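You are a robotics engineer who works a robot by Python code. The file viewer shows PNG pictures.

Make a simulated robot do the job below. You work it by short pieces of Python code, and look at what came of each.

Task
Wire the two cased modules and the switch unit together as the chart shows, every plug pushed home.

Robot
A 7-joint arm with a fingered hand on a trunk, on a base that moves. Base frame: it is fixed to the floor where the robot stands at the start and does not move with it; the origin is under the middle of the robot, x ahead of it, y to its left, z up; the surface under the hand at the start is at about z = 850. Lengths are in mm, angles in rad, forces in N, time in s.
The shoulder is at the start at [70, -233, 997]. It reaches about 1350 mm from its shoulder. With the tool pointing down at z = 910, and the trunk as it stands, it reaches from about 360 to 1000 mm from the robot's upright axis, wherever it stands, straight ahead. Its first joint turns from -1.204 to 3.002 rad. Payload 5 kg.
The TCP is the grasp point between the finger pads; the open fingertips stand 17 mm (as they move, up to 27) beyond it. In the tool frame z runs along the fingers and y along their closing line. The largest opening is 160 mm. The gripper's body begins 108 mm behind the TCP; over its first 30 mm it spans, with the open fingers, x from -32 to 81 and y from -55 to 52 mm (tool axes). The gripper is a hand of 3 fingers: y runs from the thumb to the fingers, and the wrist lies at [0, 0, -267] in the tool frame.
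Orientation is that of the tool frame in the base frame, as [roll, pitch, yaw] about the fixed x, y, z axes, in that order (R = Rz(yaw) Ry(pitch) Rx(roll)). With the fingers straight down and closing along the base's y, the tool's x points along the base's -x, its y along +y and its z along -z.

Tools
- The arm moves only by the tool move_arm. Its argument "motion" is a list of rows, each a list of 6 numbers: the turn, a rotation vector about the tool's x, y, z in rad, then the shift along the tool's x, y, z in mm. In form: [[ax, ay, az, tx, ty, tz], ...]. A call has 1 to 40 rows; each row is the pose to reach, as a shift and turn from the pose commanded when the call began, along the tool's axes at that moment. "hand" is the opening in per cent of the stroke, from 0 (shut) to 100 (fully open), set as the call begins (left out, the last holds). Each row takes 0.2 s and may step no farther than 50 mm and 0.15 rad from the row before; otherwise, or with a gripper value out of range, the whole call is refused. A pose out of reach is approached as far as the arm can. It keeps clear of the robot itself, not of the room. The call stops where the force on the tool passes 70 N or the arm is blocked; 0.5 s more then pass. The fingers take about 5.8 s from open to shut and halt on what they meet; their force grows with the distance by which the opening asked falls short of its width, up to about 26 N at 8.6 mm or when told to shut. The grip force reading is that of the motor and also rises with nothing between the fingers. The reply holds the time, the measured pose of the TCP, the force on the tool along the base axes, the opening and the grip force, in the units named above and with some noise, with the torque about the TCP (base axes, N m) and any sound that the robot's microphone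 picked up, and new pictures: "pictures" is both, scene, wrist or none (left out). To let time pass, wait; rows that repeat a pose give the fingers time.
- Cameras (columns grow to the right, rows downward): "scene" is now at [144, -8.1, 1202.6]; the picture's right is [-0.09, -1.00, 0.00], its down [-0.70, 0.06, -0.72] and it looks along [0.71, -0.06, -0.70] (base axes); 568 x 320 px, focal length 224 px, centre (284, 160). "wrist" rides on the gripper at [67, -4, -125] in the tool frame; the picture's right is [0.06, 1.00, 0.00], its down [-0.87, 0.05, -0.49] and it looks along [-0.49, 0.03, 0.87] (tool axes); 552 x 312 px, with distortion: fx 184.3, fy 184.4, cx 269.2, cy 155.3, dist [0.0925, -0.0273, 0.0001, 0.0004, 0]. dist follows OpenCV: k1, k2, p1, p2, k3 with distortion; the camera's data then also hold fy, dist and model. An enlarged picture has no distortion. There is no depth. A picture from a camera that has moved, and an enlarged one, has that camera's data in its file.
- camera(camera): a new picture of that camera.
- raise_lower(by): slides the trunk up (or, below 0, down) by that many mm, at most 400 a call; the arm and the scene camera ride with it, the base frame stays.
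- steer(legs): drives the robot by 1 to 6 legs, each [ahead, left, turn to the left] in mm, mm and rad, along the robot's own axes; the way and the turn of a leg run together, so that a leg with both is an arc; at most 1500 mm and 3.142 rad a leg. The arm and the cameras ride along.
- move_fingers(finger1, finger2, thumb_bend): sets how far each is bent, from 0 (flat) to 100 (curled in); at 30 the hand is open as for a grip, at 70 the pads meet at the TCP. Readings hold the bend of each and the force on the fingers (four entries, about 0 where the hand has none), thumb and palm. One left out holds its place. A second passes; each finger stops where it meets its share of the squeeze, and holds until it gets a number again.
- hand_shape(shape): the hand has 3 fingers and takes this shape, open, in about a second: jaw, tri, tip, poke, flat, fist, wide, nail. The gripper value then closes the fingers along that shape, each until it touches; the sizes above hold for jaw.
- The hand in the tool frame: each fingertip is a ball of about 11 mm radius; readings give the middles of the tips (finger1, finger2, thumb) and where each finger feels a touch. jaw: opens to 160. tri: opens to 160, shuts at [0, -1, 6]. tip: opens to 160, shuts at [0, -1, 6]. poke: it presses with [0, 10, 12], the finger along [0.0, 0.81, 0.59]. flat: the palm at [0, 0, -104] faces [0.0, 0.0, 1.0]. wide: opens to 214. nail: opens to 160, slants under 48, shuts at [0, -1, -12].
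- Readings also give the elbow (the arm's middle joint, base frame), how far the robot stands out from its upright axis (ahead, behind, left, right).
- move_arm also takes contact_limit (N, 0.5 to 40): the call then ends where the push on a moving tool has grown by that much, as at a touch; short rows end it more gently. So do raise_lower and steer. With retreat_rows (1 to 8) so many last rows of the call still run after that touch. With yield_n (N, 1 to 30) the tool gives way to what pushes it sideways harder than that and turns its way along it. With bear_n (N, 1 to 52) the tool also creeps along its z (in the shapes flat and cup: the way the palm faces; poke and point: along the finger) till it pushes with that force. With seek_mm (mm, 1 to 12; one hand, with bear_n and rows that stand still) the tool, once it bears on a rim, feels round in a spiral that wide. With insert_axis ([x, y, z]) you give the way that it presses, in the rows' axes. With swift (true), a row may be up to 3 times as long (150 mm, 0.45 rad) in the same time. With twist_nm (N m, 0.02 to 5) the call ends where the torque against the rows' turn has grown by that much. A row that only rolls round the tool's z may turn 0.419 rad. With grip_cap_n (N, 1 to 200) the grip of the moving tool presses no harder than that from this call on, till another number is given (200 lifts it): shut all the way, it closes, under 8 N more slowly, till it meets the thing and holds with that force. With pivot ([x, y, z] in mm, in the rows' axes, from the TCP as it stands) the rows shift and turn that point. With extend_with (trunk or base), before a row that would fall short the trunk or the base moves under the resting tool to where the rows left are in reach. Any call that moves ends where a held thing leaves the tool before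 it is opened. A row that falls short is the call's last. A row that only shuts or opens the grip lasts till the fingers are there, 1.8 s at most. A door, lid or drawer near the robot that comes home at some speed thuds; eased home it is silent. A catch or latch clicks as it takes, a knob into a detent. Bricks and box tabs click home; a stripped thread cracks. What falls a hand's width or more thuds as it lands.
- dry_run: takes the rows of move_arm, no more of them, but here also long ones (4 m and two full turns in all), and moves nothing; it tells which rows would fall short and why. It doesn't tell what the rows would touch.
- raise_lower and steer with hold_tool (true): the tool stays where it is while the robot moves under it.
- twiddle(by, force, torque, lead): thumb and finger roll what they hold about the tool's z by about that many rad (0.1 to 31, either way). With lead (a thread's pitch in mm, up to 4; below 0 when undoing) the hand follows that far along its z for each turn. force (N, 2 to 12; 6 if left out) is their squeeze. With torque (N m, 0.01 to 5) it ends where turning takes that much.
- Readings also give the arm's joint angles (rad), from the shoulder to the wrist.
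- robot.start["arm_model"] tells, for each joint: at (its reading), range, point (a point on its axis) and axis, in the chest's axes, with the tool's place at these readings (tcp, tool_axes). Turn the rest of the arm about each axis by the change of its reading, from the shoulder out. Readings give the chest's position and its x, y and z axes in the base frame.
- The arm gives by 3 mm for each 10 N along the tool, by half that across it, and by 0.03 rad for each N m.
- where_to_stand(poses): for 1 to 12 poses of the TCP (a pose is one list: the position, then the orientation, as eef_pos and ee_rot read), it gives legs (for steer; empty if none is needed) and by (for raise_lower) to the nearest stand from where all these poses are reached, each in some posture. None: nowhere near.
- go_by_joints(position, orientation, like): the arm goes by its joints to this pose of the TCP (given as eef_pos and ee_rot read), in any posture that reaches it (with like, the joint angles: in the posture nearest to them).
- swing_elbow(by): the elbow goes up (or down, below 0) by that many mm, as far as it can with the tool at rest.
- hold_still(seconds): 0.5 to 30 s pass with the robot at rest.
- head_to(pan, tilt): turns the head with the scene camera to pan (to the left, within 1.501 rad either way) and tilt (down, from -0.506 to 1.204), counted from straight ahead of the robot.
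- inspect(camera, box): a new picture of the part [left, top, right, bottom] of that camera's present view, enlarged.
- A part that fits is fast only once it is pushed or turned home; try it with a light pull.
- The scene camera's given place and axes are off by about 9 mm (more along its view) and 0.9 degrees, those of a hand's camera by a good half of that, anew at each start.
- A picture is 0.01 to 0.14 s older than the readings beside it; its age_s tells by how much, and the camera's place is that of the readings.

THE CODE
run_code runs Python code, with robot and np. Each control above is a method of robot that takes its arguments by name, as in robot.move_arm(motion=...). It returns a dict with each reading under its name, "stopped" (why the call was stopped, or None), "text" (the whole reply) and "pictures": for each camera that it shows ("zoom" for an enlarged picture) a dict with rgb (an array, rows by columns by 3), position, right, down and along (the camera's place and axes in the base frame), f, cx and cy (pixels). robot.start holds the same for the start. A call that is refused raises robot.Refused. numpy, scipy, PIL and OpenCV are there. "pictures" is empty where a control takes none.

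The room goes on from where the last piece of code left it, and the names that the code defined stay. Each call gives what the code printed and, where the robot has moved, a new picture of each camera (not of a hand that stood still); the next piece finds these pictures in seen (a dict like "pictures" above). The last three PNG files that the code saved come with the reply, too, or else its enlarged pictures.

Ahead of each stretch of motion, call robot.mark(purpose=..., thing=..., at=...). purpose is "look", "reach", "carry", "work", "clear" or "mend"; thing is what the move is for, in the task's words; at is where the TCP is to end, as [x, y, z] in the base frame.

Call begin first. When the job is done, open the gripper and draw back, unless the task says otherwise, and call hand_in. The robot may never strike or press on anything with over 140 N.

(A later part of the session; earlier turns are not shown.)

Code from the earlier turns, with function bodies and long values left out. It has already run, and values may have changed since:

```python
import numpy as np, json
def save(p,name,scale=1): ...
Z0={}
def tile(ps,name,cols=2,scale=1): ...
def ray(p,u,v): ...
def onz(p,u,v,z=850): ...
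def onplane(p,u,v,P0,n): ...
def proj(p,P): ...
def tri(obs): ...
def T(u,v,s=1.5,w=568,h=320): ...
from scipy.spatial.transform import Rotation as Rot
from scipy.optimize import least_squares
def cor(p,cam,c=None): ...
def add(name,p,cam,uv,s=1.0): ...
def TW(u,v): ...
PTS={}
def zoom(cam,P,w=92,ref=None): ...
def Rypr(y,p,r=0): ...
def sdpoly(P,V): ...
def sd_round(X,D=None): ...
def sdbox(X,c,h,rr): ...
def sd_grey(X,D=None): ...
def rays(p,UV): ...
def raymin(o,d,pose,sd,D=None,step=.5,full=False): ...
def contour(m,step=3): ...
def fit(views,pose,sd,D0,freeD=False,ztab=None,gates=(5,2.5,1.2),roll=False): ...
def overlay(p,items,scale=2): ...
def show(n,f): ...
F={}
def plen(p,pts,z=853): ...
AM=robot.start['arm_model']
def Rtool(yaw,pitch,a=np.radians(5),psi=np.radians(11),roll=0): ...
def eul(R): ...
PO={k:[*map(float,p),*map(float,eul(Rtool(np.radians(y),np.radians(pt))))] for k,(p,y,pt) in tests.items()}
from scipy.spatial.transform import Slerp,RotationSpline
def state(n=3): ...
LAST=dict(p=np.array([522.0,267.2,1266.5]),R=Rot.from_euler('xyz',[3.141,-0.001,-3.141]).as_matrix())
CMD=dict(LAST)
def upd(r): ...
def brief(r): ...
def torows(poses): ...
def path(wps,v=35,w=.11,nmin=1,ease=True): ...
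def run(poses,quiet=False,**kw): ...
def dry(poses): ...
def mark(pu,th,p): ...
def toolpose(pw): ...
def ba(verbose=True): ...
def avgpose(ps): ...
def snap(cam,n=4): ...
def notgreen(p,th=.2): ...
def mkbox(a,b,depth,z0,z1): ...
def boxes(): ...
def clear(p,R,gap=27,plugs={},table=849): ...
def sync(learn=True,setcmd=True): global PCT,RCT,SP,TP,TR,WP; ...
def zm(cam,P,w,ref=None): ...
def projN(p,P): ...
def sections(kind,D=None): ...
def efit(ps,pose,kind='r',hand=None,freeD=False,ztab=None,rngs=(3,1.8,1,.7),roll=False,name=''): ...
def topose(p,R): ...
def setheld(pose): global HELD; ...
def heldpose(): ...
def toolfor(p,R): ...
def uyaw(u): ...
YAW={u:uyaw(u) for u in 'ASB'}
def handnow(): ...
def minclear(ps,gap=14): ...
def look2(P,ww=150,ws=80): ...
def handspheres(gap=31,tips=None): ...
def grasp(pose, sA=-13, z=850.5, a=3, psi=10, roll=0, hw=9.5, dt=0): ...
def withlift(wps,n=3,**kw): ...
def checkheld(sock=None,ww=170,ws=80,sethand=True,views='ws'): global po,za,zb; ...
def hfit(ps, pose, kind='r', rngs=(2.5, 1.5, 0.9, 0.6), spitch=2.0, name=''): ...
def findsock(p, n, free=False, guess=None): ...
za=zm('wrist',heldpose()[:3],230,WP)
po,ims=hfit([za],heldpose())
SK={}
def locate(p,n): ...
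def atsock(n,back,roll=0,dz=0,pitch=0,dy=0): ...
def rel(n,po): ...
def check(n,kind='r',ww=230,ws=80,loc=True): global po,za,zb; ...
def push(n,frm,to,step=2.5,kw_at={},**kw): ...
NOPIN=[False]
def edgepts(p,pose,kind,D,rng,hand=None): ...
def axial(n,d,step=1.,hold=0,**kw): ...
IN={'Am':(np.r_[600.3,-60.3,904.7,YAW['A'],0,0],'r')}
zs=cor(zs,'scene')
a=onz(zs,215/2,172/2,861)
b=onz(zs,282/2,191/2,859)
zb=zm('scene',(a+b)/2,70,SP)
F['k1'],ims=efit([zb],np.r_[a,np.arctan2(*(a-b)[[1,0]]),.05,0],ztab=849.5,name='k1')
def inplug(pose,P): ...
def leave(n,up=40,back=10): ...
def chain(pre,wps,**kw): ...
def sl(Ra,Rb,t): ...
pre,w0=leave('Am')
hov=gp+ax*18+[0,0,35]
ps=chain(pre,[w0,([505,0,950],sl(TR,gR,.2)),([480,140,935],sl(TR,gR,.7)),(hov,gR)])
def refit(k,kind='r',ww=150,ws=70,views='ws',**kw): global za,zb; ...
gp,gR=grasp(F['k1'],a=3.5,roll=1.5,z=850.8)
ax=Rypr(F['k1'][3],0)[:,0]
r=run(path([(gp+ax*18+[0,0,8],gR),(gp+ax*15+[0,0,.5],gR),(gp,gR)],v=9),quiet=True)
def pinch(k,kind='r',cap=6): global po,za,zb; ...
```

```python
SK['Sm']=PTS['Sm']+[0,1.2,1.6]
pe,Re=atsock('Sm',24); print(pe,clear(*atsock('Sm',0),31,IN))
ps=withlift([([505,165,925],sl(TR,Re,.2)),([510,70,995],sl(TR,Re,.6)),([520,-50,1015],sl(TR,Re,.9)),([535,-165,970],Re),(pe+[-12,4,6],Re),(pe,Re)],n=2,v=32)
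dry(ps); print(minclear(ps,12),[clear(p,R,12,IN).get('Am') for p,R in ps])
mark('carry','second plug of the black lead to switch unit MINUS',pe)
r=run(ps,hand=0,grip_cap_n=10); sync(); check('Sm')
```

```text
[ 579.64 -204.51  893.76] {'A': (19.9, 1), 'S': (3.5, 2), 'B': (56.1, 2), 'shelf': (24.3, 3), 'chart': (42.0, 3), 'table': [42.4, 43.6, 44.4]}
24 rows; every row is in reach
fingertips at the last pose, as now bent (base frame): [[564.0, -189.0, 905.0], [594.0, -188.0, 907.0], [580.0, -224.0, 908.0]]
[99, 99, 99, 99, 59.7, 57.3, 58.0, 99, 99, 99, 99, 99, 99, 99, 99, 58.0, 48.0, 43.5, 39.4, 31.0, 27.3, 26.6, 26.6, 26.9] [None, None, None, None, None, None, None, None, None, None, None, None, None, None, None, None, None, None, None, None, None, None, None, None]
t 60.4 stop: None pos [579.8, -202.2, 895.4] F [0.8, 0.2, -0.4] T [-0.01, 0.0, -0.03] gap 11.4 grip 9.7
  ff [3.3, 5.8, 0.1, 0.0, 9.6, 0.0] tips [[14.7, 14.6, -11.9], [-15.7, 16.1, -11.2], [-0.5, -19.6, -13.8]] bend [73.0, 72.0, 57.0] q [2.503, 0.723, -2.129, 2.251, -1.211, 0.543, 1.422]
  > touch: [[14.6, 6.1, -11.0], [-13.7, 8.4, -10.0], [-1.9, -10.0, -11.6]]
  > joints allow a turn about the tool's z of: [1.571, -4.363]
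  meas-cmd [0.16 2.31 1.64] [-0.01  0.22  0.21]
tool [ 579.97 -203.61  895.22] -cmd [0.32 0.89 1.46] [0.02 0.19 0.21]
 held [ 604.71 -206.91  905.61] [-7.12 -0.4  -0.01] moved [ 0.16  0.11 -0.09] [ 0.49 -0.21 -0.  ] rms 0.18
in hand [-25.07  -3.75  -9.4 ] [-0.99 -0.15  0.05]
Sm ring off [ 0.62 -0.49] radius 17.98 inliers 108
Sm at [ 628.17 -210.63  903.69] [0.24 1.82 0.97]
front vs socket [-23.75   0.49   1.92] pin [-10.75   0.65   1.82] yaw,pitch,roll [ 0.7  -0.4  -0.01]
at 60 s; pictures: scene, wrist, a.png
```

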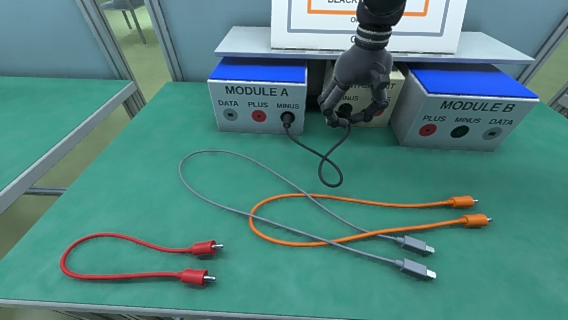

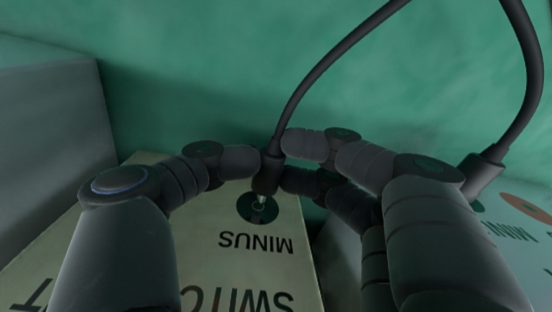

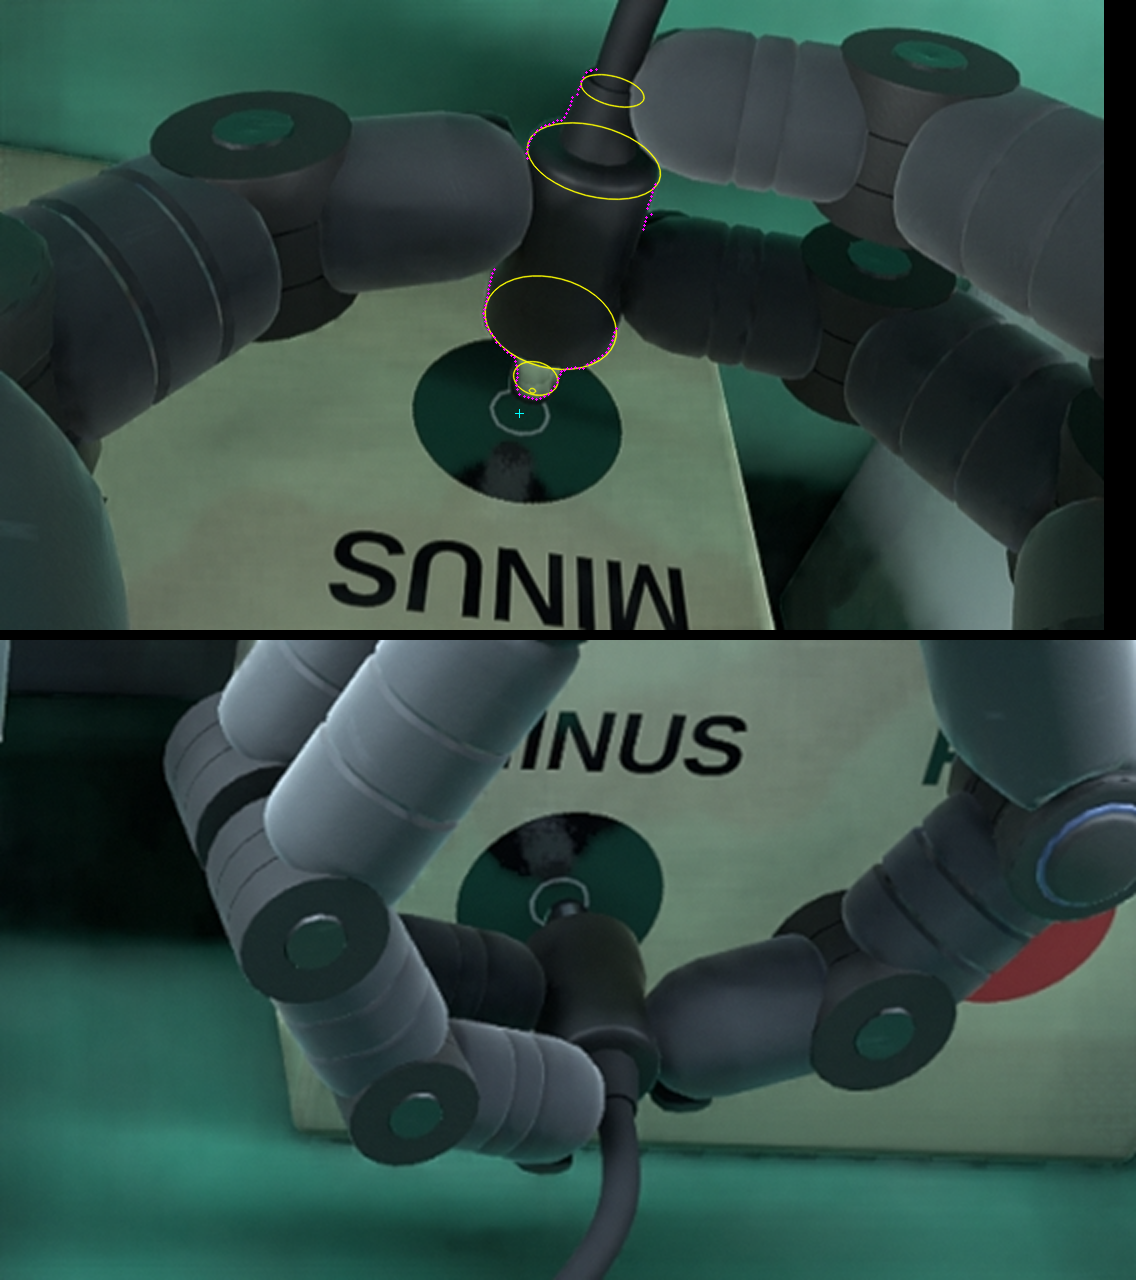

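```python
def axforce(r,n):
    f=r.get('mean force',r['force']); return float(np.array(f)@Rypr(YAW[n[0]],0)[:,0])
def insert(n,thing,kind='r',kw_at={},start=20,mid=8):
    mark('work',thing,atsock(n,0,**kw_at)[0])
    r=push(n,start,mid,3,kw_at,contact_limit=8,hand=0,grip_cap_n=18,quiet=True); print('enter',r['stopped'],r['force'])
    if r['stopped']:
        brief(r); sync(); check(n,kind); return False
    bs=np.arange(mid-1.5,-3.6,-1.25); ps=[atsock(n,b,**kw_at) for b in bs]
    r=run(ps+ps[-1:]*2,contact_limit=28); sync(setcmd=False)
    NOPIN[0]=True; check(n,kind,loc=False); NOPIN[0]=False
    return r
def tug(n,thing,r,kind='r'):
    f=-axforce(r,n); d=f/3.4+1.1 if f>4 else 1.5
    mark('work',thing+': light pull',CMD['p']-Rypr(YAW[n[0]],0)[:,0]*d)
    r=axial(n,-d,step=2.4,hold=2); sync(setcmd=False); print('pull',axforce(r,n))
    NOPIN[0]=True; check(n,kind,loc=False); NOPIN[0]=False
    return r
th='second plug of the black lead into switch unit MINUS'
r=insert('Sm',th)
if r and 'snap' in r['text'] and not r['stopped']: r=tug('Sm',th,r)
```

```text
enter None [-5.6, 2.9, -0.3]
t 64.2 stop: None pos [603.9, -207.2, 893.9] F [-17.2, 1.5, 3.7] T [-0.04, -0.22, -0.04] gap 11.0 grip 17.8
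  ff [7.7, 11.0, 0.1, 0.0, 20.4, 0.1] tips [[14.7, 14.6, -11.9], [-15.7, 16.1, -11.2], [0.7, -17.9, -14.1]] bend [73.0, 72.0, 58.0] q [2.477, 0.714, -2.138, 2.203, -1.22, 0.518, 1.388]
  > mean force: [-17.66, 1.84, 4.3]
  > touch: [[15.1, 6.7, -10.5], [-14.6, 8.5, -10.5], [-1.6, -9.9, -12.1]]
  > joints allow a turn about the tool's z of: [1.571, -4.363]
  > heard: snap
  meas-cmd [-3.12  0.31  0.78] [-0.03 -0.2   0.18]
tool [ 603.6  -206.59  891.76] -cmd [-3.42  0.92 -1.36] [-0.08 -0.28  0.13]
 held [ 626.97 -209.32  903.57] [-7.64  3.55 -0.04] moved [-1.3   0.63  1.12] [ 0.05  3.26 -0.  ] rms 0.16
in hand [-23.93  -2.92 -10.56] [-0.99 -0.15 -0.01]
front vs socket [-1.37  1.13 -0.12] pin [11.6   1.17  0.68] yaw,pitch,roll [ 0.18  3.55 -0.04]
t 65.3 stop: None pos [601.5, -208.2, 893.0] F [1.3, 2.9, 2.8] T [-0.01, 0.01, 0.0] gap 10.9 grip 17.4
  ff [7.5, 11.8, 0.0, 0.0, 17.4, 0.0] tips [[14.7, 14.6, -11.9], [-15.7, 16.1, -11.2], [0.7, -17.9, -14.1]] bend [73.0, 72.0, 58.0] q [2.478, 0.717, -2.135, 2.208, -1.222, 0.522, 1.389]
  > mean force: [0.81, 3.17, 3.13]
  > touch: [[14.4, 7.0, -11.0], [-14.4, 7.4, -10.0], [-1.8, -9.1, -12.4]]
  > joints allow a turn about the tool's z of: [1.571, -4.363]
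  meas-cmd [ 0.74 -1.55 -0.12] [ 0.09 -0.2   0.3 ]
tool [ 602.71 -206.75  892.95] -cmd [ 1.96 -0.1  -0.18] [-0.08 -0.1   0.15]
pull 0.37112252249521976
 held [ 626.56 -209.43  905.05] [-7.87  4.33 -0.06] moved [0.45 0.1  0.34] [-0.24  0.96 -0.  ] rms 0.14
in hand [-24.39  -2.87 -10.91] [-0.99 -0.15 -0.03]
front vs socket [-1.76  0.97  1.36] pin [11.2   0.96  2.34] yaw,pitch,roll [-0.05  4.33 -0.06]
at 65 s; pictures: scene, wrist, a.png
```

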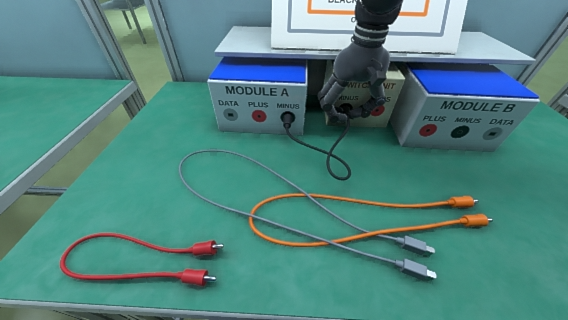

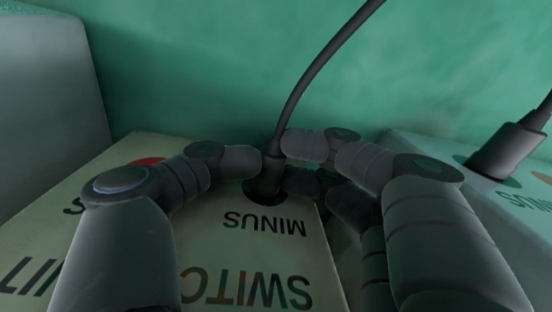

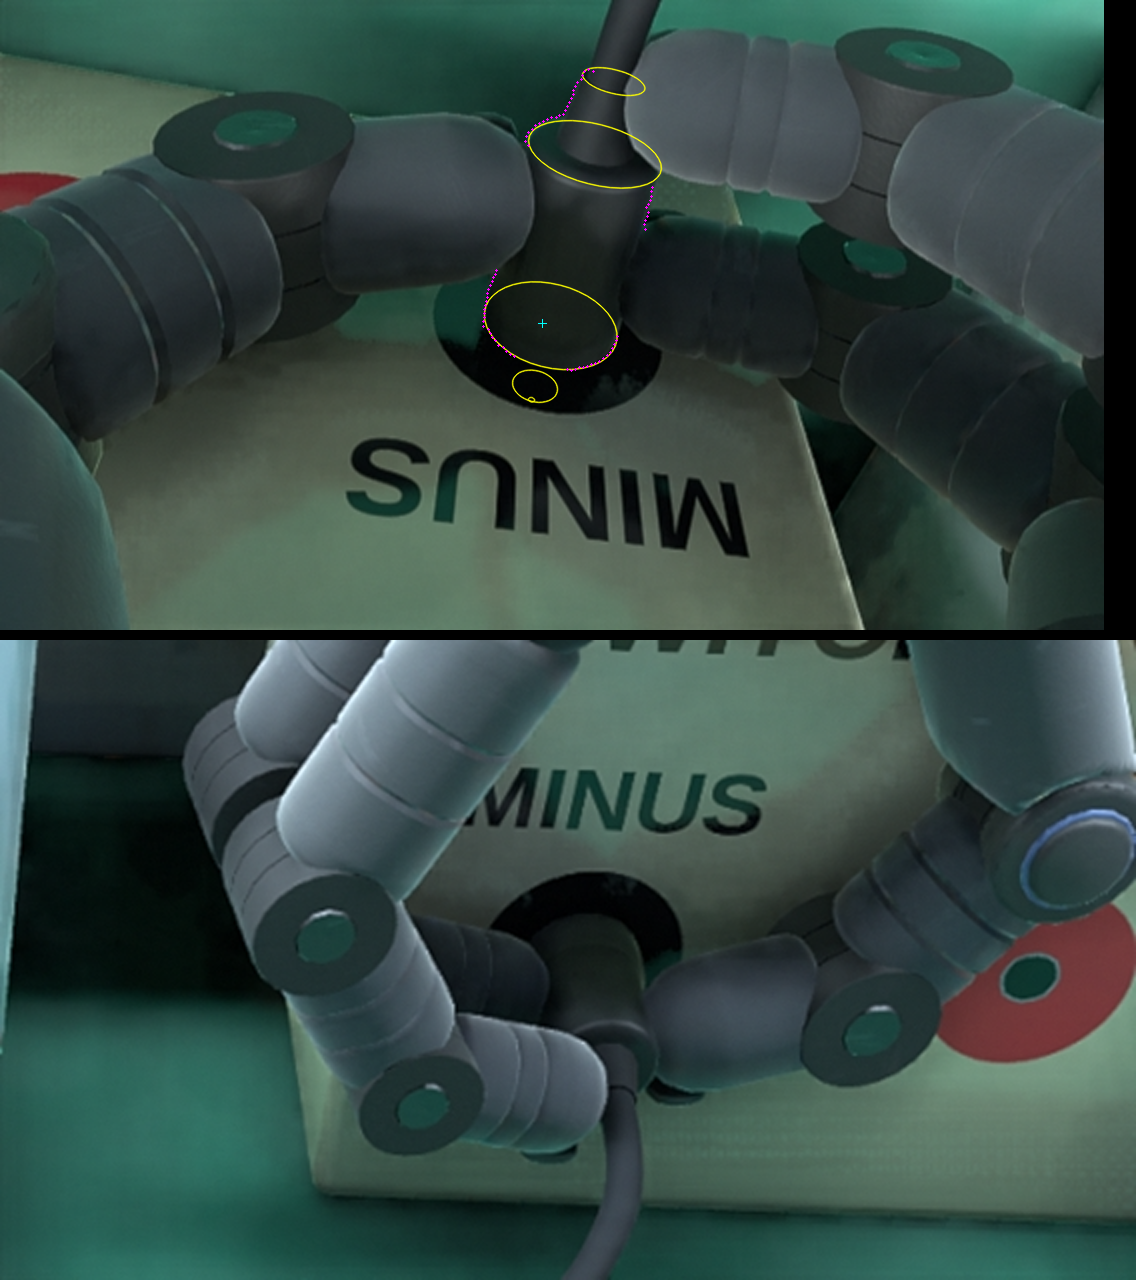

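```python
r=axial('Sm',-1.1,step=2,hold=2,quiet=True); print('pull',axforce(r,'Sm'),r['stopped']); sync(setcmd=False)
IN['Sm']=(np.r_[627.8,-210.3,904,YAW['S'],0,0],'r')
zB=zm('wrist',[560,-335,880],300,WP); save(zB,'zB.png',3)
zBs=zm('scene',[560,-335,920],150,SP); save(zBs,'zBs.png',3)
for sh in[(100,0),(150,0),(200,0),(150,-75),(150,-150)]:
    out=[]
    for k in ['r1','r2','g1','g2','o1','o2','Ad','Bd','Sp']:
        p=list(PO[k]); p[0]+=sh[0]; p[1]+=sh[1]; p[2]-=21
        w=robot.where_to_stand(poses=[p]); out.append((k,w['legs'],w['by']))
    print(sh,[o for o in out if len(o[1]) or o[2]])
zg=zm('scene',[270,-222,857],75,SP); save(zg,'zg.png',3)
```

```text
pull 5.368563639826522 None
tool [ 602.35 -206.59  892.98] -cmd [ 2.68 -0.08 -0.15] [-0.06 -0.04  0.1 ]
(100, 0) [('r2', [[0.0, -75.0, 0.0]], -100.0), ('g1', [[0.0, 0.0, -0.262]], 0.0), ('g2', [[0.0, 0.0, -0.262]], -100.0), ('o2', [], -100.0)]
(150, 0) [('r1', [[0.0, -75.0, 0.0]], -100.0), ('r2', [[0.0, 0.0, -0.262]], -100.0), ('g1', [[0.0, 0.0, -0.262]], 0.0), ('g2', [[0.0, 0.0, -0.262]], 0.0)]
(200, 0) [('r1', [], -200.0), ('r2', [], -300.0), ('g1', [[0.0, 0.0, -0.262]], 0.0), ('g2', [[0.0, 0.0, -0.262]], -100.0)]
(150, -75) [('r1', [], -300.0), ('r2', [[-75.0, 0.0, 0.0]], -300.0), ('g1', [[0.0, 75.0, 0.0]], -100.0), ('g2', [[0.0, 0.0, -0.262]], 0.0)]
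(150, -150) [('r1', [[-150.0, 0.0, 0.0]], 0.0), ('r2', [], -300.0), ('g1', [], -100.0), ('g2', [[0.0, 75.0, 0.0]], 0.0)]
at 66 s; pictures: scene, wrist, zB.png, zBs.png, zg.png
```

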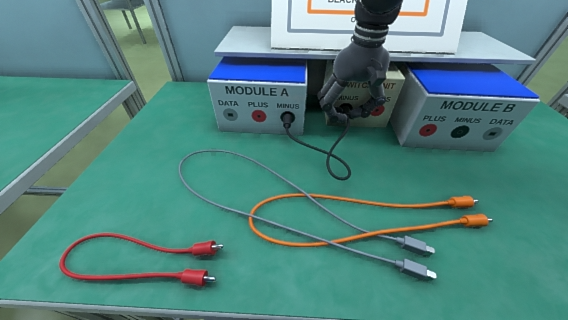

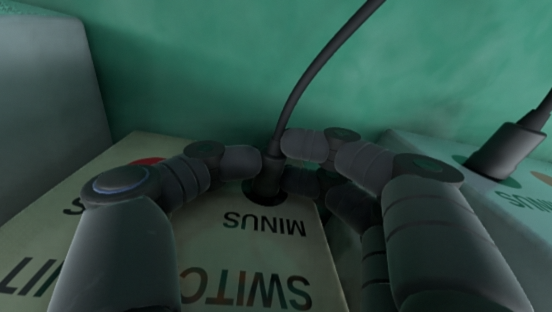

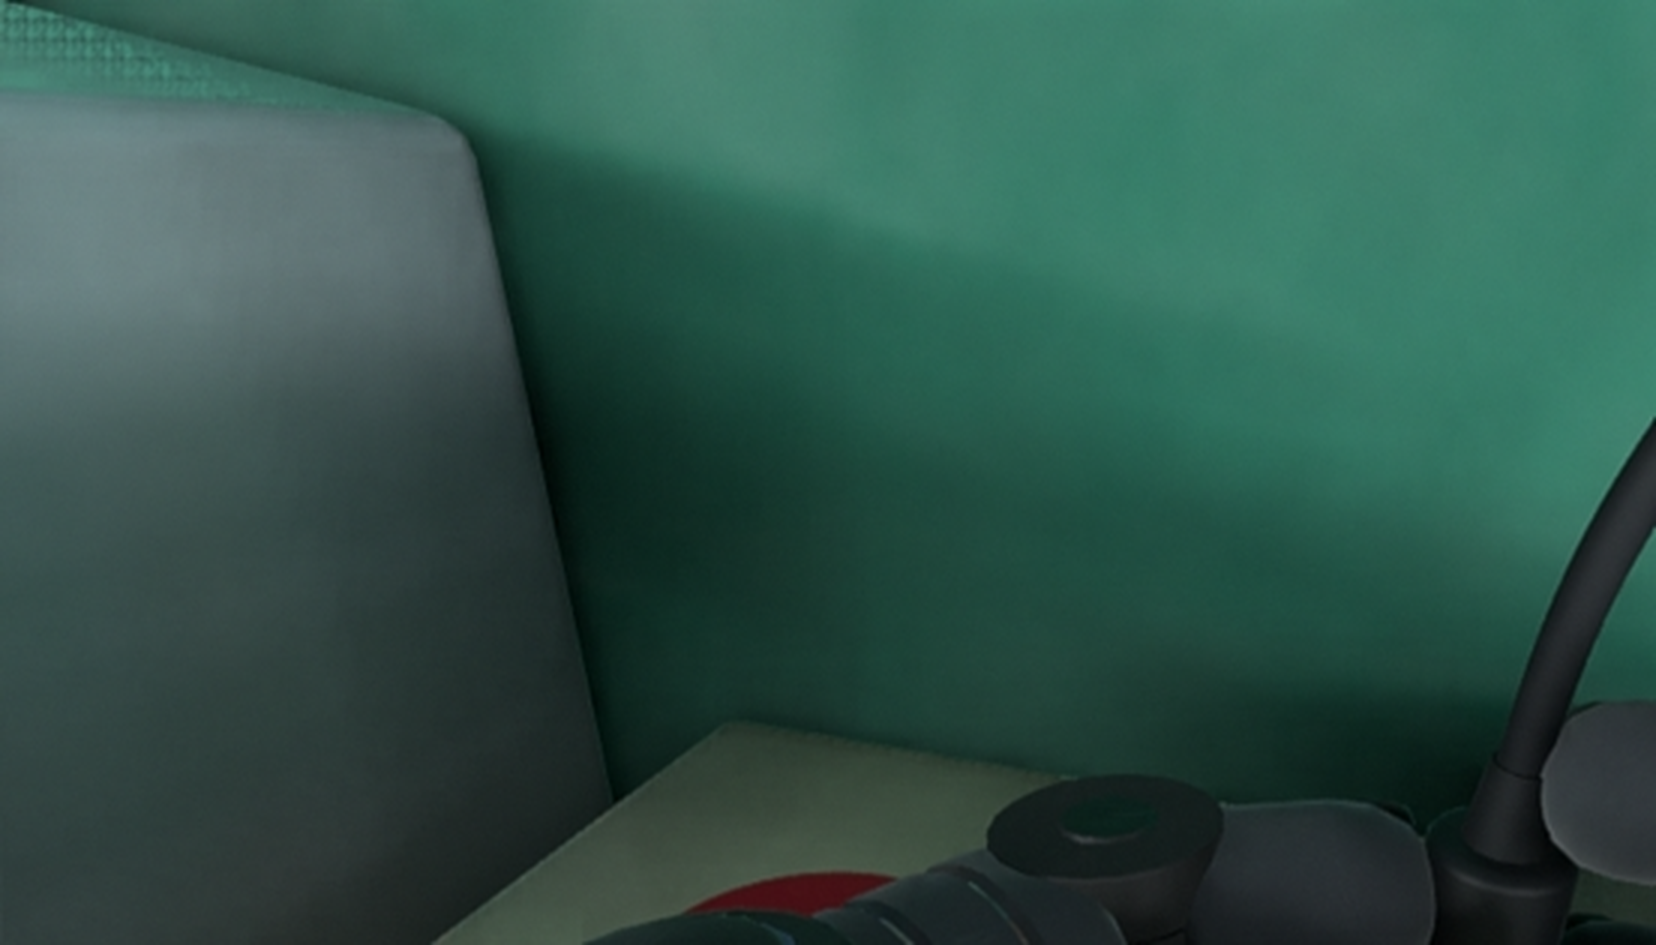

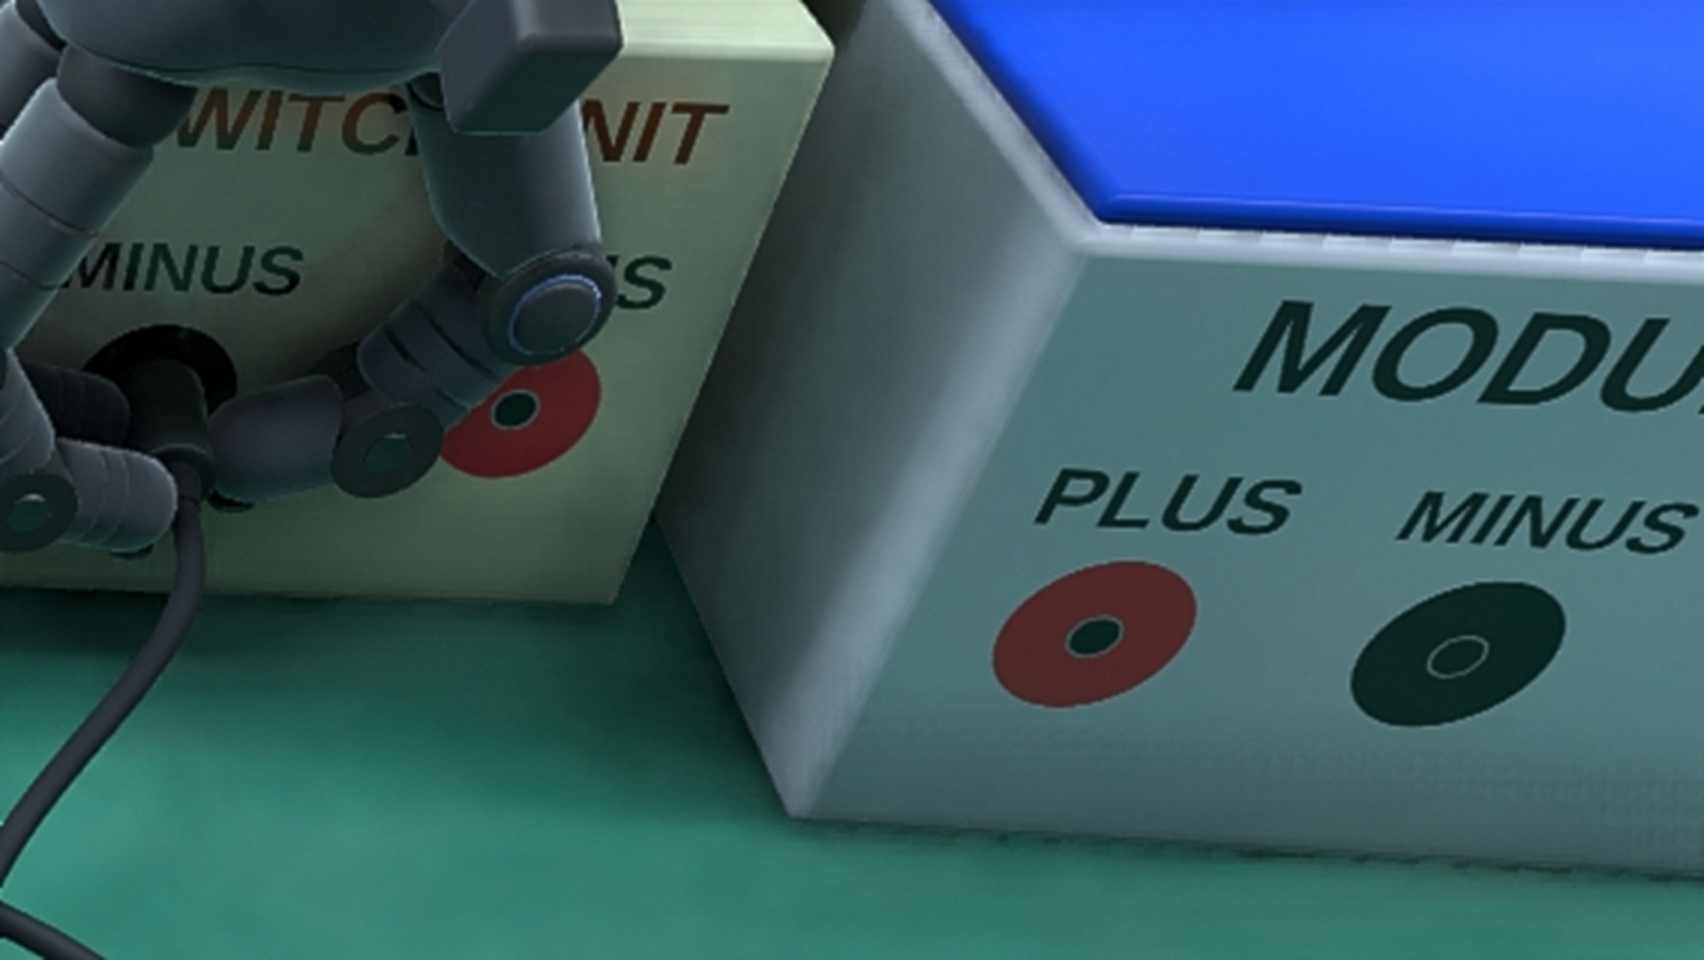

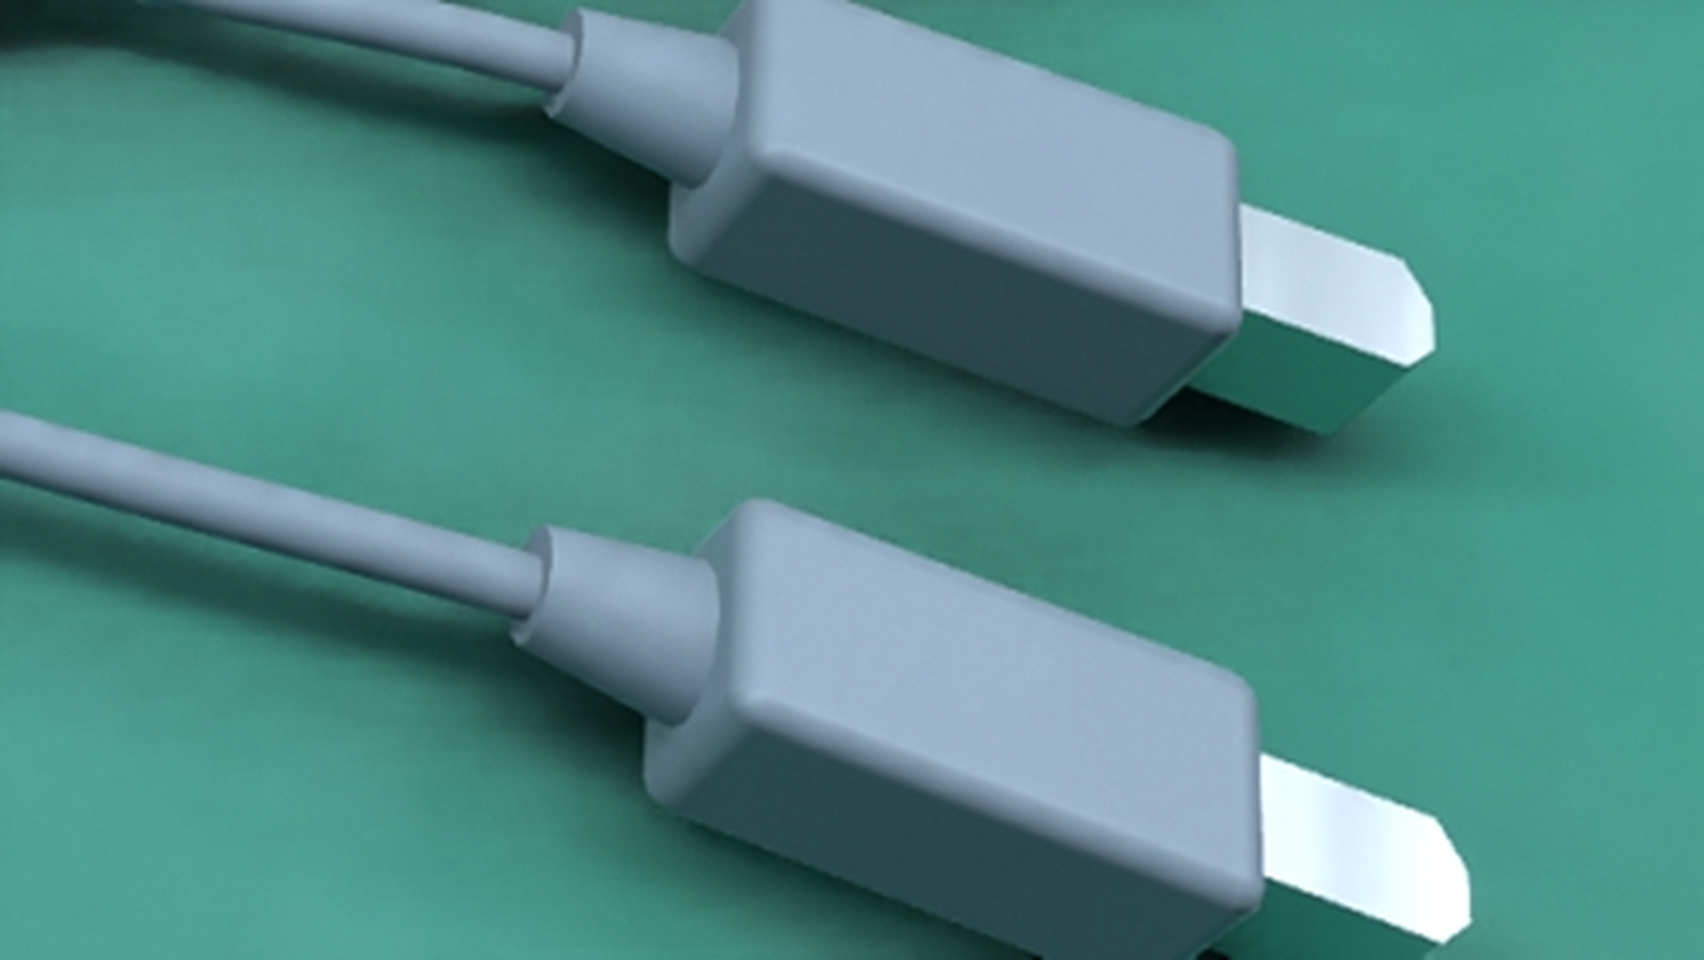

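```python
print('B side',[onz(zB,u/3,v/3,849.5) for u,v in[(478,160),(545,480),(608,795)]],'S br',onz(zB,730/3,720/3,849.5))
print('B side scene',[onz(zBs,u/3,v/3,849.5) for u,v in[(788,812),(658,525)]],onz(zBs,612/3,603/3,849.5))
Rs=Rypr(YAW['S'],0)
for u,v in[(478,160),(545,480),(608,795),(730,720)]: print(Rs.T@(onz(zB,u/3,v/3,849.5)-PTS['Sp']-[0,1.8,0]))
for u,v in[(788,812),(658,525),(612,603)]: print(Rs.T@(onz(zBs,u/3,v/3,849.5)-PTS['Sp']))
# grey plug from corner points (g1 and g2 in the first picture)
pg=cor(Z0['grey'],'scene')
C={'g1':[((-1,1,1),(572,160)),((-1,-1,1),(565,288)),((-1,-1,-1),(499,347)),((0,1,1),(882,270)),((0,-1,1),(886,403)),((0,-1,-1),(818,468))],
   'g2':[((-1,1,1),(560,509)),((-1,-1,1),(550,655)),((-1,-1,-1),(480,714)),((0,1,1),(894,636)),((0,-1,1),(898,788)),((0,-1,-1),(824,849))]}
Tp={'g1':[((1,1),(1000,350)),((-1,1),(1002,424)),((-1,-1),(944,471))],'g2':[((1,1),(1020,728)),((-1,1),(1023,816)),((-1,-1),(958,855))]}
def res(x):
    L,hw,hh,lp,tw,th=x[:6]; r=[]
    for i,k in enumerate(C):
        px,py,yw=x[6+3*i:9+3*i]; R=Rypr(yw,0); o=np.array([px,py,849.5+hh])
        for s,uv in C[k]: r+=list(proj(pg,o+R@(np.array(s)*[L,hw,hh]))-np.array(uv)/3)
        for s,uv in Tp[k]: r+=list(proj(pg,o+R@[lp,s[0]*tw,s[1]*th])-np.array(uv)/3)
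    return r
s=least_squares(res,[32,8,7,12,6,4,280,-245,-2.06,245,-228,-2.06]); print(s.x,np.degrees(s.x[[8,11]]),np.abs(s.fun).max())
GX=s.x
AP=np.array(AM['point']);AA=np.array(AM['axis']);AA/=np.linalg.norm(AA,axis=1)[:,None];Q0=np.array(AM['at']);QR=np.array(AM['range'])
def fk(q,jac=False):
    R=np.eye(3);t=np.zeros(3);ax=[];pt=[]
    for i in range(7):
        ax.append(R@AA[i]);pt.append(R@AP[i]+t); Ri=Rot.from_rotvec(AA[i]*(q[i]-Q0[i])).as_matrix(); t=t+R@(AP[i]-Ri@AP[i]); R=R@Ri
    p=R@AM['tcp']+t; Rt=R@np.array(AM['tool_axes']).T
    return (p,Rt,np.vstack([np.cross(ax,p-np.array(pt)).T/300,np.array(ax).T]),pt) if jac else (p,Rt)
rr=LAST['r']; print(fk(rr['joint angles'])[0]+rr['chest position'],rr['eef_pos'],rr['chest position'],rr['elbow'],rr['stands out'])
```

```text
B side [array([ 537.61, -336.91,  849.5 ]), array([ 576.71, -343.55,  849.5 ]), array([ 629.19, -352.95,  849.5 ])] S br [ 613.55 -328.5   849.5 ]
B side scene [array([ 537.67, -338.3 ,  849.5 ]), array([ 645.04, -355.58,  849.5 ])] [ 614.45 -330.94  849.5 ]
[-72.97 -56.51 -52.88]
[-33.33 -57.77 -52.88]
[ 19.94 -59.94 -52.88]
[  1.11 -37.85 -52.88]
[-72.96 -56.1  -52.88]
[ 35.76 -58.61 -52.88]
[  2.1  -38.36 -52.88]
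[  30.71    7.57    8.05   11.51    4.09    6.22  281.19 -252.14   -2.06  245.77 -233.26   -2.06] [-118.21 -118.21] 1.9827244759686096
[ 599.43 -208.19  898.75] [601.2, -208.1, 893.0] [3.6, -4.9, 996.5] [359.1, -576.7, 1335.8] [646.0, 280.0, 280.0, 679.0]
at 66 s; pictures: none, as the robot has not moved
```

```python
def ik(p,R,q,it=60,marg=.03):
    q=np.array(q,float)
    for _ in range(it):
        pp,RR,J,pt=fk(q,True); e=np.r_[(p-pp)/300,Rot.from_matrix(R@RR.T).as_rotvec()]
        if np.linalg.norm(e)<2e-3: return q
        e*=min(1,.5/np.linalg.norm(e)); dq=J.T@np.linalg.solve(J@J.T+1e-3*np.eye(6),e)
        bad=((q+dq<QR[:,0]+marg)|(q+dq>QR[:,1]-marg))
        if bad.any():
            d0=np.where(bad,np.clip(q+dq,QR[:,0]+marg,QR[:,1]-marg)-q,0); J2=J*~bad; dq=d0+J2.T@np.linalg.solve(J2@J2.T+1e-3*np.eye(6),e-J@d0)
        q=np.clip(q+dq,QR[:,0]+marg,QR[:,1]-marg)
    return None
TG={'r1':([309,107,869],-91.5,0),'g1':([292,-230,850],-118,0),'g2':([245,-205,850],-118,0),'o1':([365,-355,869],-93,0),'o2':([325,-355,869],-93,0),'Ad':([598,81,894],-9,0),'Bd':([480,-513,894],-10,0),'Sp':([592,-286,914],-8,-20)}
def inchest(k,bx,by,th,dz):
    p,y,ro=TG[k]; Rb=Rypr(th,0); return Rb.T@(np.array(p,float)-[bx,by,996.5+dz])-[3.5,0,0],Rb.T@Rtool(np.radians(y),0,np.radians(3),np.radians(10),np.radians(ro))
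qn=np.array(LAST['r']['joint angles']); rng=np.random.default_rng(1)
def sols(p,R,n=14):
    S=[]
    for i in range(n):
        q=ik(p,R,np.clip(np.r_[qn[:6]+rng.normal(size=6)*.45,2.2],QR[:,0],QR[:,1]),30)
        if q is not None and q[2]<0: S.append(q)
    return S
def margin(q): return float(np.minimum(q-QR[:,0],QR[:,1]-q).min())
for st in[(0,0,0,0),(-150,0,0,0),(-150,0,-.3,0),(-200,0,-.3,0),(-150,0,-.5,0),(-150,100,-.3,0),(-150,100,-.5,0),(-150,200,-.3,0),(-150,200,-.5,0),(-100,200,-.5,0),(-150,300,0,0),(-150,100,-.4,-100)]:
    out=[]
    for k in TG:
        S=sols(*inchest(k,*st)); out.append((k,round(max(map(margin,S)),2) if S else None,round(min(q[6] for q in S),2) if S else None))
    print(st,out)
```

```text
(0, 0, 0, 0) [('r1', None, None), ('g1', None, None), ('g2', None, None), ('o1', None, None), ('o2', None, None), ('Ad', 0.49, np.float64(1.74)), ('Bd', None, None), ('Sp', 0.13, np.float64(1.23))]
(-150, 0, 0, 0) [('r1', None, None), ('g1', None, None), ('g2', None, None), ('o1', 0.13, np.float64(2.64)), ('o2', 0.08, np.float64(2.69)), ('Ad', 0.42, np.float64(1.39)), ('Bd', None, None), ('Sp', 0.1, np.float64(0.99))]
(-150, 0, -0.3, 0) [('r1', None, None), ('g1', None, None), ('g2', None, None), ('o1', 0.31, np.float64(2.58)), ('o2', 0.22, np.float64(2.63)), ('Ad', 0.24, np.float64(1.29)), ('Bd', 0.21, np.float64(0.66)), ('Sp', 0.21, np.float64(0.88))]
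(-200, 0, -0.3, 0) [('r1', None, None), ('g1', None, None), ('g2', None, None), ('o1', 0.29, np.float64(2.51)), ('o2', 0.32, np.float64(2.56)), ('Ad', 0.18, np.float64(1.12)), ('Bd', 0.23, np.float64(0.61)), ('Sp', 0.19, np.float64(0.78))]
(-150, 0, -0.5, 0) [('r1', None, None), ('g1', None, None), ('g2', None, None), ('o1', 0.41, np.float64(2.5)), ('o2', 0.33, np.float64(2.55)), ('Ad', 0.03, np.float64(1.24)), ('Bd', 0.31, np.float64(0.66)), ('Sp', 0.21, np.float64(0.78))]
(-150, 100, -0.3, 0) [('r1', None, None), ('g1', None, None), ('g2', None, None), ('o1', 0.2, np.float64(2.35)), ('o2', 0.22, np.float64(2.39)), ('Ad', 0.36, np.float64(1.19)), ('Bd', 0.18, np.float64(0.45)), ('Sp', 0.15, np.float64(0.75))]
(-150, 100, -0.5, 0) [('r1', None, None), ('g1', None, None), ('g2', None, None), ('o1', 0.33, np.float64(2.29)), ('o2', 0.33, np.float64(2.33)), ('Ad', 0.18, np.float64(1.19)), ('Bd', 0.26, np.float64(0.4)), ('Sp', 0.25, np.float64(0.67))]
(-150, 200, -0.3, 0) [('r1', None, None), ('g1', 0.08, np.float64(2.92)), ('g2', None, None), ('o1', 0.13, np.float64(2.12)), ('o2', 0.13, np.float64(2.15)), ('Ad', 0.43, np.float64(1.09)), ('Bd', 0.06, np.float64(0.24)), ('Sp', 0.12, np.float64(0.62))]
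(-150, 200, -0.5, 0) [('r1', None, None), ('g1', 0.13, np.float64(2.86)), ('g2', 0.03, np.float64(2.97)), ('o1', 0.25, np.float64(2.08)), ('o2', 0.25, np.float64(2.11)), ('Ad', 0.31, np.float64(0.98)), ('Bd', 0.19, np.float64(0.25)), ('Sp', 0.2, np.float64(0.53))]
(-100, 200, -0.5, 0) [('r1', None, None), ('g1', 0.09, np.float64(2.9)), ('g2', None, None), ('o1', 0.24, np.float64(2.11)), ('o2', 0.23, np.float64(2.13)), ('Ad', 0.36, np.float64(1.1)), ('Bd', 0.21, np.float64(0.23)), ('Sp', 0.23, np.float64(0.61))]
(-150, 300, 0, 0) [('r1', None, None), ('g1', None, None), ('g2', None, None), ('o1', None, None), ('o2', None, None), ('Ad', 0.22, np.float64(1.09)), ('Bd', None, None), ('Sp', None, None)]
(-150, 100, -0.4, -100) [('r1', None, None), ('g1', None, None), ('g2', None, None), ('o1', 0.25, np.float64(2.24)), ('o2', 0.25, np.float64(2.28)), ('Ad', 0.27, np.float64(1.05)), ('Bd', 0.15, np.float64(0.36)), ('Sp', 0.17, np.float64(0.59))]
at 66 s; pictures: none, as the robot has not moved
```

```python
for st in[(-100,300,-.5,0),(-150,300,-.5,0),(-100,350,-.5,0),(-150,350,-.5,0),(-100,400,-.5,0),(-150,400,-.5,0),(-100,350,-.7,0),(-100,400,-.7,0),(-120,400,-.35,0),(-120,450,-.5,0)]:
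    out=[]
    for k in TG:
        S=sols(*inchest(k,*st),10); out.append((k,round(max(map(margin,S)),2) if S else None,round(float(min(q[6] for q in S)),2) if S else None))
    print(st,out)
def emul(k,st):
    p,R=inchest(k,*st); return p+[3.5,0,996.5],R
for st in[(-120,380,-.5,0),(-100,400,-.6,0),(-150,400,-.5,0)]:
    out=[]
    for k in TG:
        p,R=emul(k,st); w=robot.where_to_stand(poses=[[*map(float,p),*map(float,eul(R))]]); out.append((k,w['legs'],w['by']))
    print(st,[o for o in out if len(o[1]) or o[2]])
```

```text
(-100, 300, -0.5, 0) [('r1', 0.03, 2.97), ('g1', 0.22, 2.65), ('g2', 0.19, 2.74), ('o1', 0.19, 1.89), ('o2', 0.14, 1.9), ('Ad', 0.44, 0.97), ('Bd', 0.12, 0.04), ('Sp', 0.19, 0.45)]
(-150, 300, -0.5, 0) [('r1', 0.11, 2.89), ('g1', 0.26, 2.62), ('g2', 0.27, 2.71), ('o1', 0.2, 1.86), ('o2', 0.18, 1.88), ('Ad', 0.39, 0.93), ('Bd', 0.13, 0.01), ('Sp', 0.14, 0.38)]
(-100, 350, -0.5, 0) [('r1', 0.12, 2.89), ('g1', 0.19, 2.53), ('g2', 0.2, 2.6), ('o1', 0.16, 1.78), ('o2', 0.12, 1.79), ('Ad', 0.41, 0.99), ('Bd', 0.13, -0.09), ('Sp', 0.16, 0.39)]
(-150, 350, -0.5, 0) [('r1', 0.2, 2.79), ('g1', 0.2, 2.5), ('g2', 0.22, 2.59), ('o1', 0.11, 1.75), ('o2', 0.14, 1.77), ('Ad', 0.42, 0.87), ('Bd', 0.07, -0.17), ('Sp', 0.04, 0.41)]
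(-100, 400, -0.5, 0) [('r1', 0.17, 2.76), ('g1', 0.17, 2.4), ('g2', 0.15, 2.47), ('o1', 0.11, 1.66), ('o2', 0.12, 1.67), ('Ad', 0.4, 0.85), ('Bd', 0.05, -0.24), ('Sp', 0.13, 0.29)]
(-150, 400, -0.5, 0) [('r1', 0.27, 2.69), ('g1', 0.19, 2.39), ('g2', 0.19, 2.46), ('o1', 0.15, 1.66), ('o2', 0.12, 1.66), ('Ad', 0.35, 0.74), ('Bd', 0.03, -0.31), ('Sp', 0.14, 0.25)]
(-100, 350, -0.7, 0) [('r1', 0.22, 2.77), ('g1', 0.25, 2.47), ('g2', 0.3, 2.55), ('o1', 0.22, 1.74), ('o2', 0.25, 1.74), ('Ad', 0.33, 0.83), ('Bd', 0.16, -0.12), ('Sp', 0.18, 0.3)]
(-100, 400, -0.7, 0) [('r1', 0.27, 2.66), ('g1', 0.25, 2.36), ('g2', 0.26, 2.43), ('o1', 0.22, 1.63), ('o2', 0.21, 1.65), ('Ad', 0.37, 0.86), ('Bd', 0.1, -0.28), ('Sp', 0.2, 0.22)]
(-120, 400, -0.35, 0) [('r1', 0.13, 2.8), ('g1', 0.07, 2.42), ('g2', 0.05, 2.48), ('o1', 0.05, 1.68), ('o2', None, None), ('Ad', 0.35, 0.86), ('Bd', 0.05, -0.2), ('Sp', 0.08, 0.32)]
(-120, 450, -0.5, 0) [('r1', 0.22, 2.62), ('g1', 0.14, 2.28), ('g2', 0.12, 2.35), ('o1', 0.13, 1.55), ('o2', 0.09, 1.57), ('Ad', 0.34, 0.87), ('Bd', 0.03, -0.43), ('Sp', 0.1, 0.17)]
(-120, 380, -0.5, 0) [('Bd', [[75.0, 0.0, 0.0]], 200.0)]
(-100, 400, -0.6, 0) [('Bd', [[75.0, 0.0, 0.0]], 200.0)]
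(-150, 400, -0.5, 0) [('Bd', [[75.0, -75.0, 0.0]], 200.0), ('Sp', [], 100.0)]
at 66 s; pictures: scene, wrist
```

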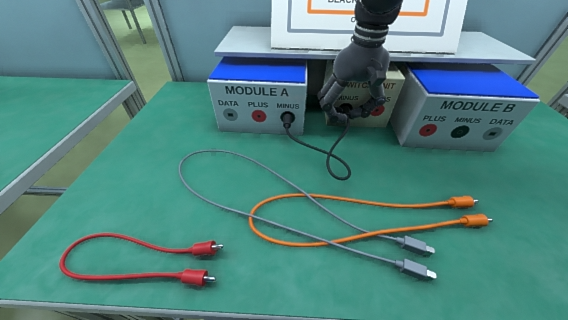

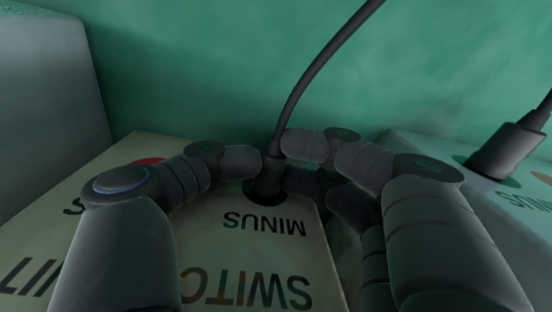

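```python
for st in[(-110,320,-.7,0),(-110,320,-.7,100),(-110,320,-.7,200),(-110,340,-.8,100),(-130,320,-.6,150),(-110,350,-.6,150)]:
    out=[];o2=[]
    for k in TG:
        S=sols(*inchest(k,*st),12); out.append((k,round(max(map(margin,S)),2) if S else None,round(float(min(q[6] for q in S)),2) if S else None))
        p,R=emul(k,st); w=robot.where_to_stand(poses=[[*map(float,p),*map(float,eul(R))]])
        if len(w['legs']) or w['by']: o2.append((k,w['legs'],w['by']))
    print(st,out,o2)
    up=lambda k,h:(emul(k,st)[0]+[0,0,h],emul(k,st)[1])
    seq=[(TP+[-60,0,80],TR),up('r1',120),up('r1',0),up('r1',60),up('Sp',0),up('o1',0),up('Ad',0),up('g1',0),up('Bd',0),up('g2',0)]
    try: print('   ',robot.dry_run(motion=torows(seq))['text'])
    except Exception as e: print(e)
```

```text
(-110, 320, -0.7, 0) [('r1', 0.17, 2.81), ('g1', 0.32, 2.54), ('g2', 0.33, 2.62), ('o1', 0.19, 1.78), ('o2', 0.24, 1.8), ('Ad', 0.29, 0.85), ('Bd', 0.06, 0.07), ('Sp', 0.19, 0.31)] [('Bd', [[75.0, 0.0, 0.0]], 200.0)]
    every row is in reach
fingertips at the last pose, as now bent (base frame): [[618.0, -153.0, 860.0], [630.0, -181.0, 860.0], [593.0, -179.0, 863.0]]
(-110, 320, -0.7, 100) [('r1', 0.14, 2.85), ('g1', 0.34, 2.57), ('g2', 0.3, 2.66), ('o1', 0.31, 1.85), ('o2', 0.3, 1.86), ('Ad', 0.3, 0.95), ('Bd', 0.24, -0.04), ('Sp', 0.18, 0.41)] [('Bd', [[75.0, 0.0, 0.0]], 200.0)]
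    every row is in reach
fingertips at the last pose, as now bent (base frame): [[618.0, -153.0, 760.0], [630.0, -181.0, 760.0], [593.0, -180.0, 763.0]]
(-110, 320, -0.7, 200) [('r1', 0.14, 2.85), ('g1', 0.36, 2.57), ('g2', 0.31, 2.66), ('o1', 0.31, 1.82), ('o2', 0.32, 1.84), ('Ad', 0.29, 0.93), ('Bd', 0.27, -0.05), ('Sp', 0.27, 0.42)] [('Bd', [[75.0, 0.0, 0.0]], 200.0)]
    every row is in reach
fingertips at the last pose, as now bent (base frame): [[618.0, -154.0, 660.0], [631.0, -181.0, 660.0], [593.0, -180.0, 663.0]]
(-110, 340, -0.8, 100) [('r1', 0.23, 2.75), ('g1', 0.33, 2.49), ('g2', 0.36, 2.58), ('o1', 0.3, 1.77), ('o2', 0.32, 1.76), ('Ad', 0.21, 0.89), ('Bd', 0.21, -0.14), ('Sp', 0.22, 0.33)] [('Bd', [[75.0, 0.0, 0.0]], 200.0), ('Sp', [[0.0, 75.0, 0.0]], 0.0)]
    every row is in reach
fingertips at the last pose, as now bent (base frame): [[645.0, -105.0, 760.0], [660.0, -131.0, 760.0], [622.0, -133.0, 763.0]]
(-130, 320, -0.6, 150) [('r1', 0.12, 2.88), ('g1', 0.26, 2.6), ('g2', 0.29, 2.69), ('o1', 0.3, 1.84), ('o2', 0.27, 1.88), ('Ad', 0.36, 0.9), ('Bd', 0.22, 0.03), ('Sp', 0.2, 0.44)] []
    every row is in reach
fingertips at the last pose, as now bent (base frame): [[616.0, -203.0, 710.0], [626.0, -232.0, 711.0], [589.0, -227.0, 713.0]]
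(-110, 350, -0.6, 150) [('r1', 0.13, 2.86), ('g1', 0.28, 2.54), ('g2', 0.29, 2.62), ('o1', 0.26, 1.81), ('o2', 0.26, 1.82), ('Ad', 0.41, 0.97), ('Bd', 0.26, -0.01), ('Sp', 0.22, 0.46)] [('Bd', [[75.0, 0.0, 0.0]], 200.0)]
    every row is in reach
fingertips at the last pose, as now bent (base frame): [[617.0, -239.0, 710.0], [626.0, -268.0, 711.0], [589.0, -263.0, 713.0]]
at 66 s; pictures: scene, wrist
```

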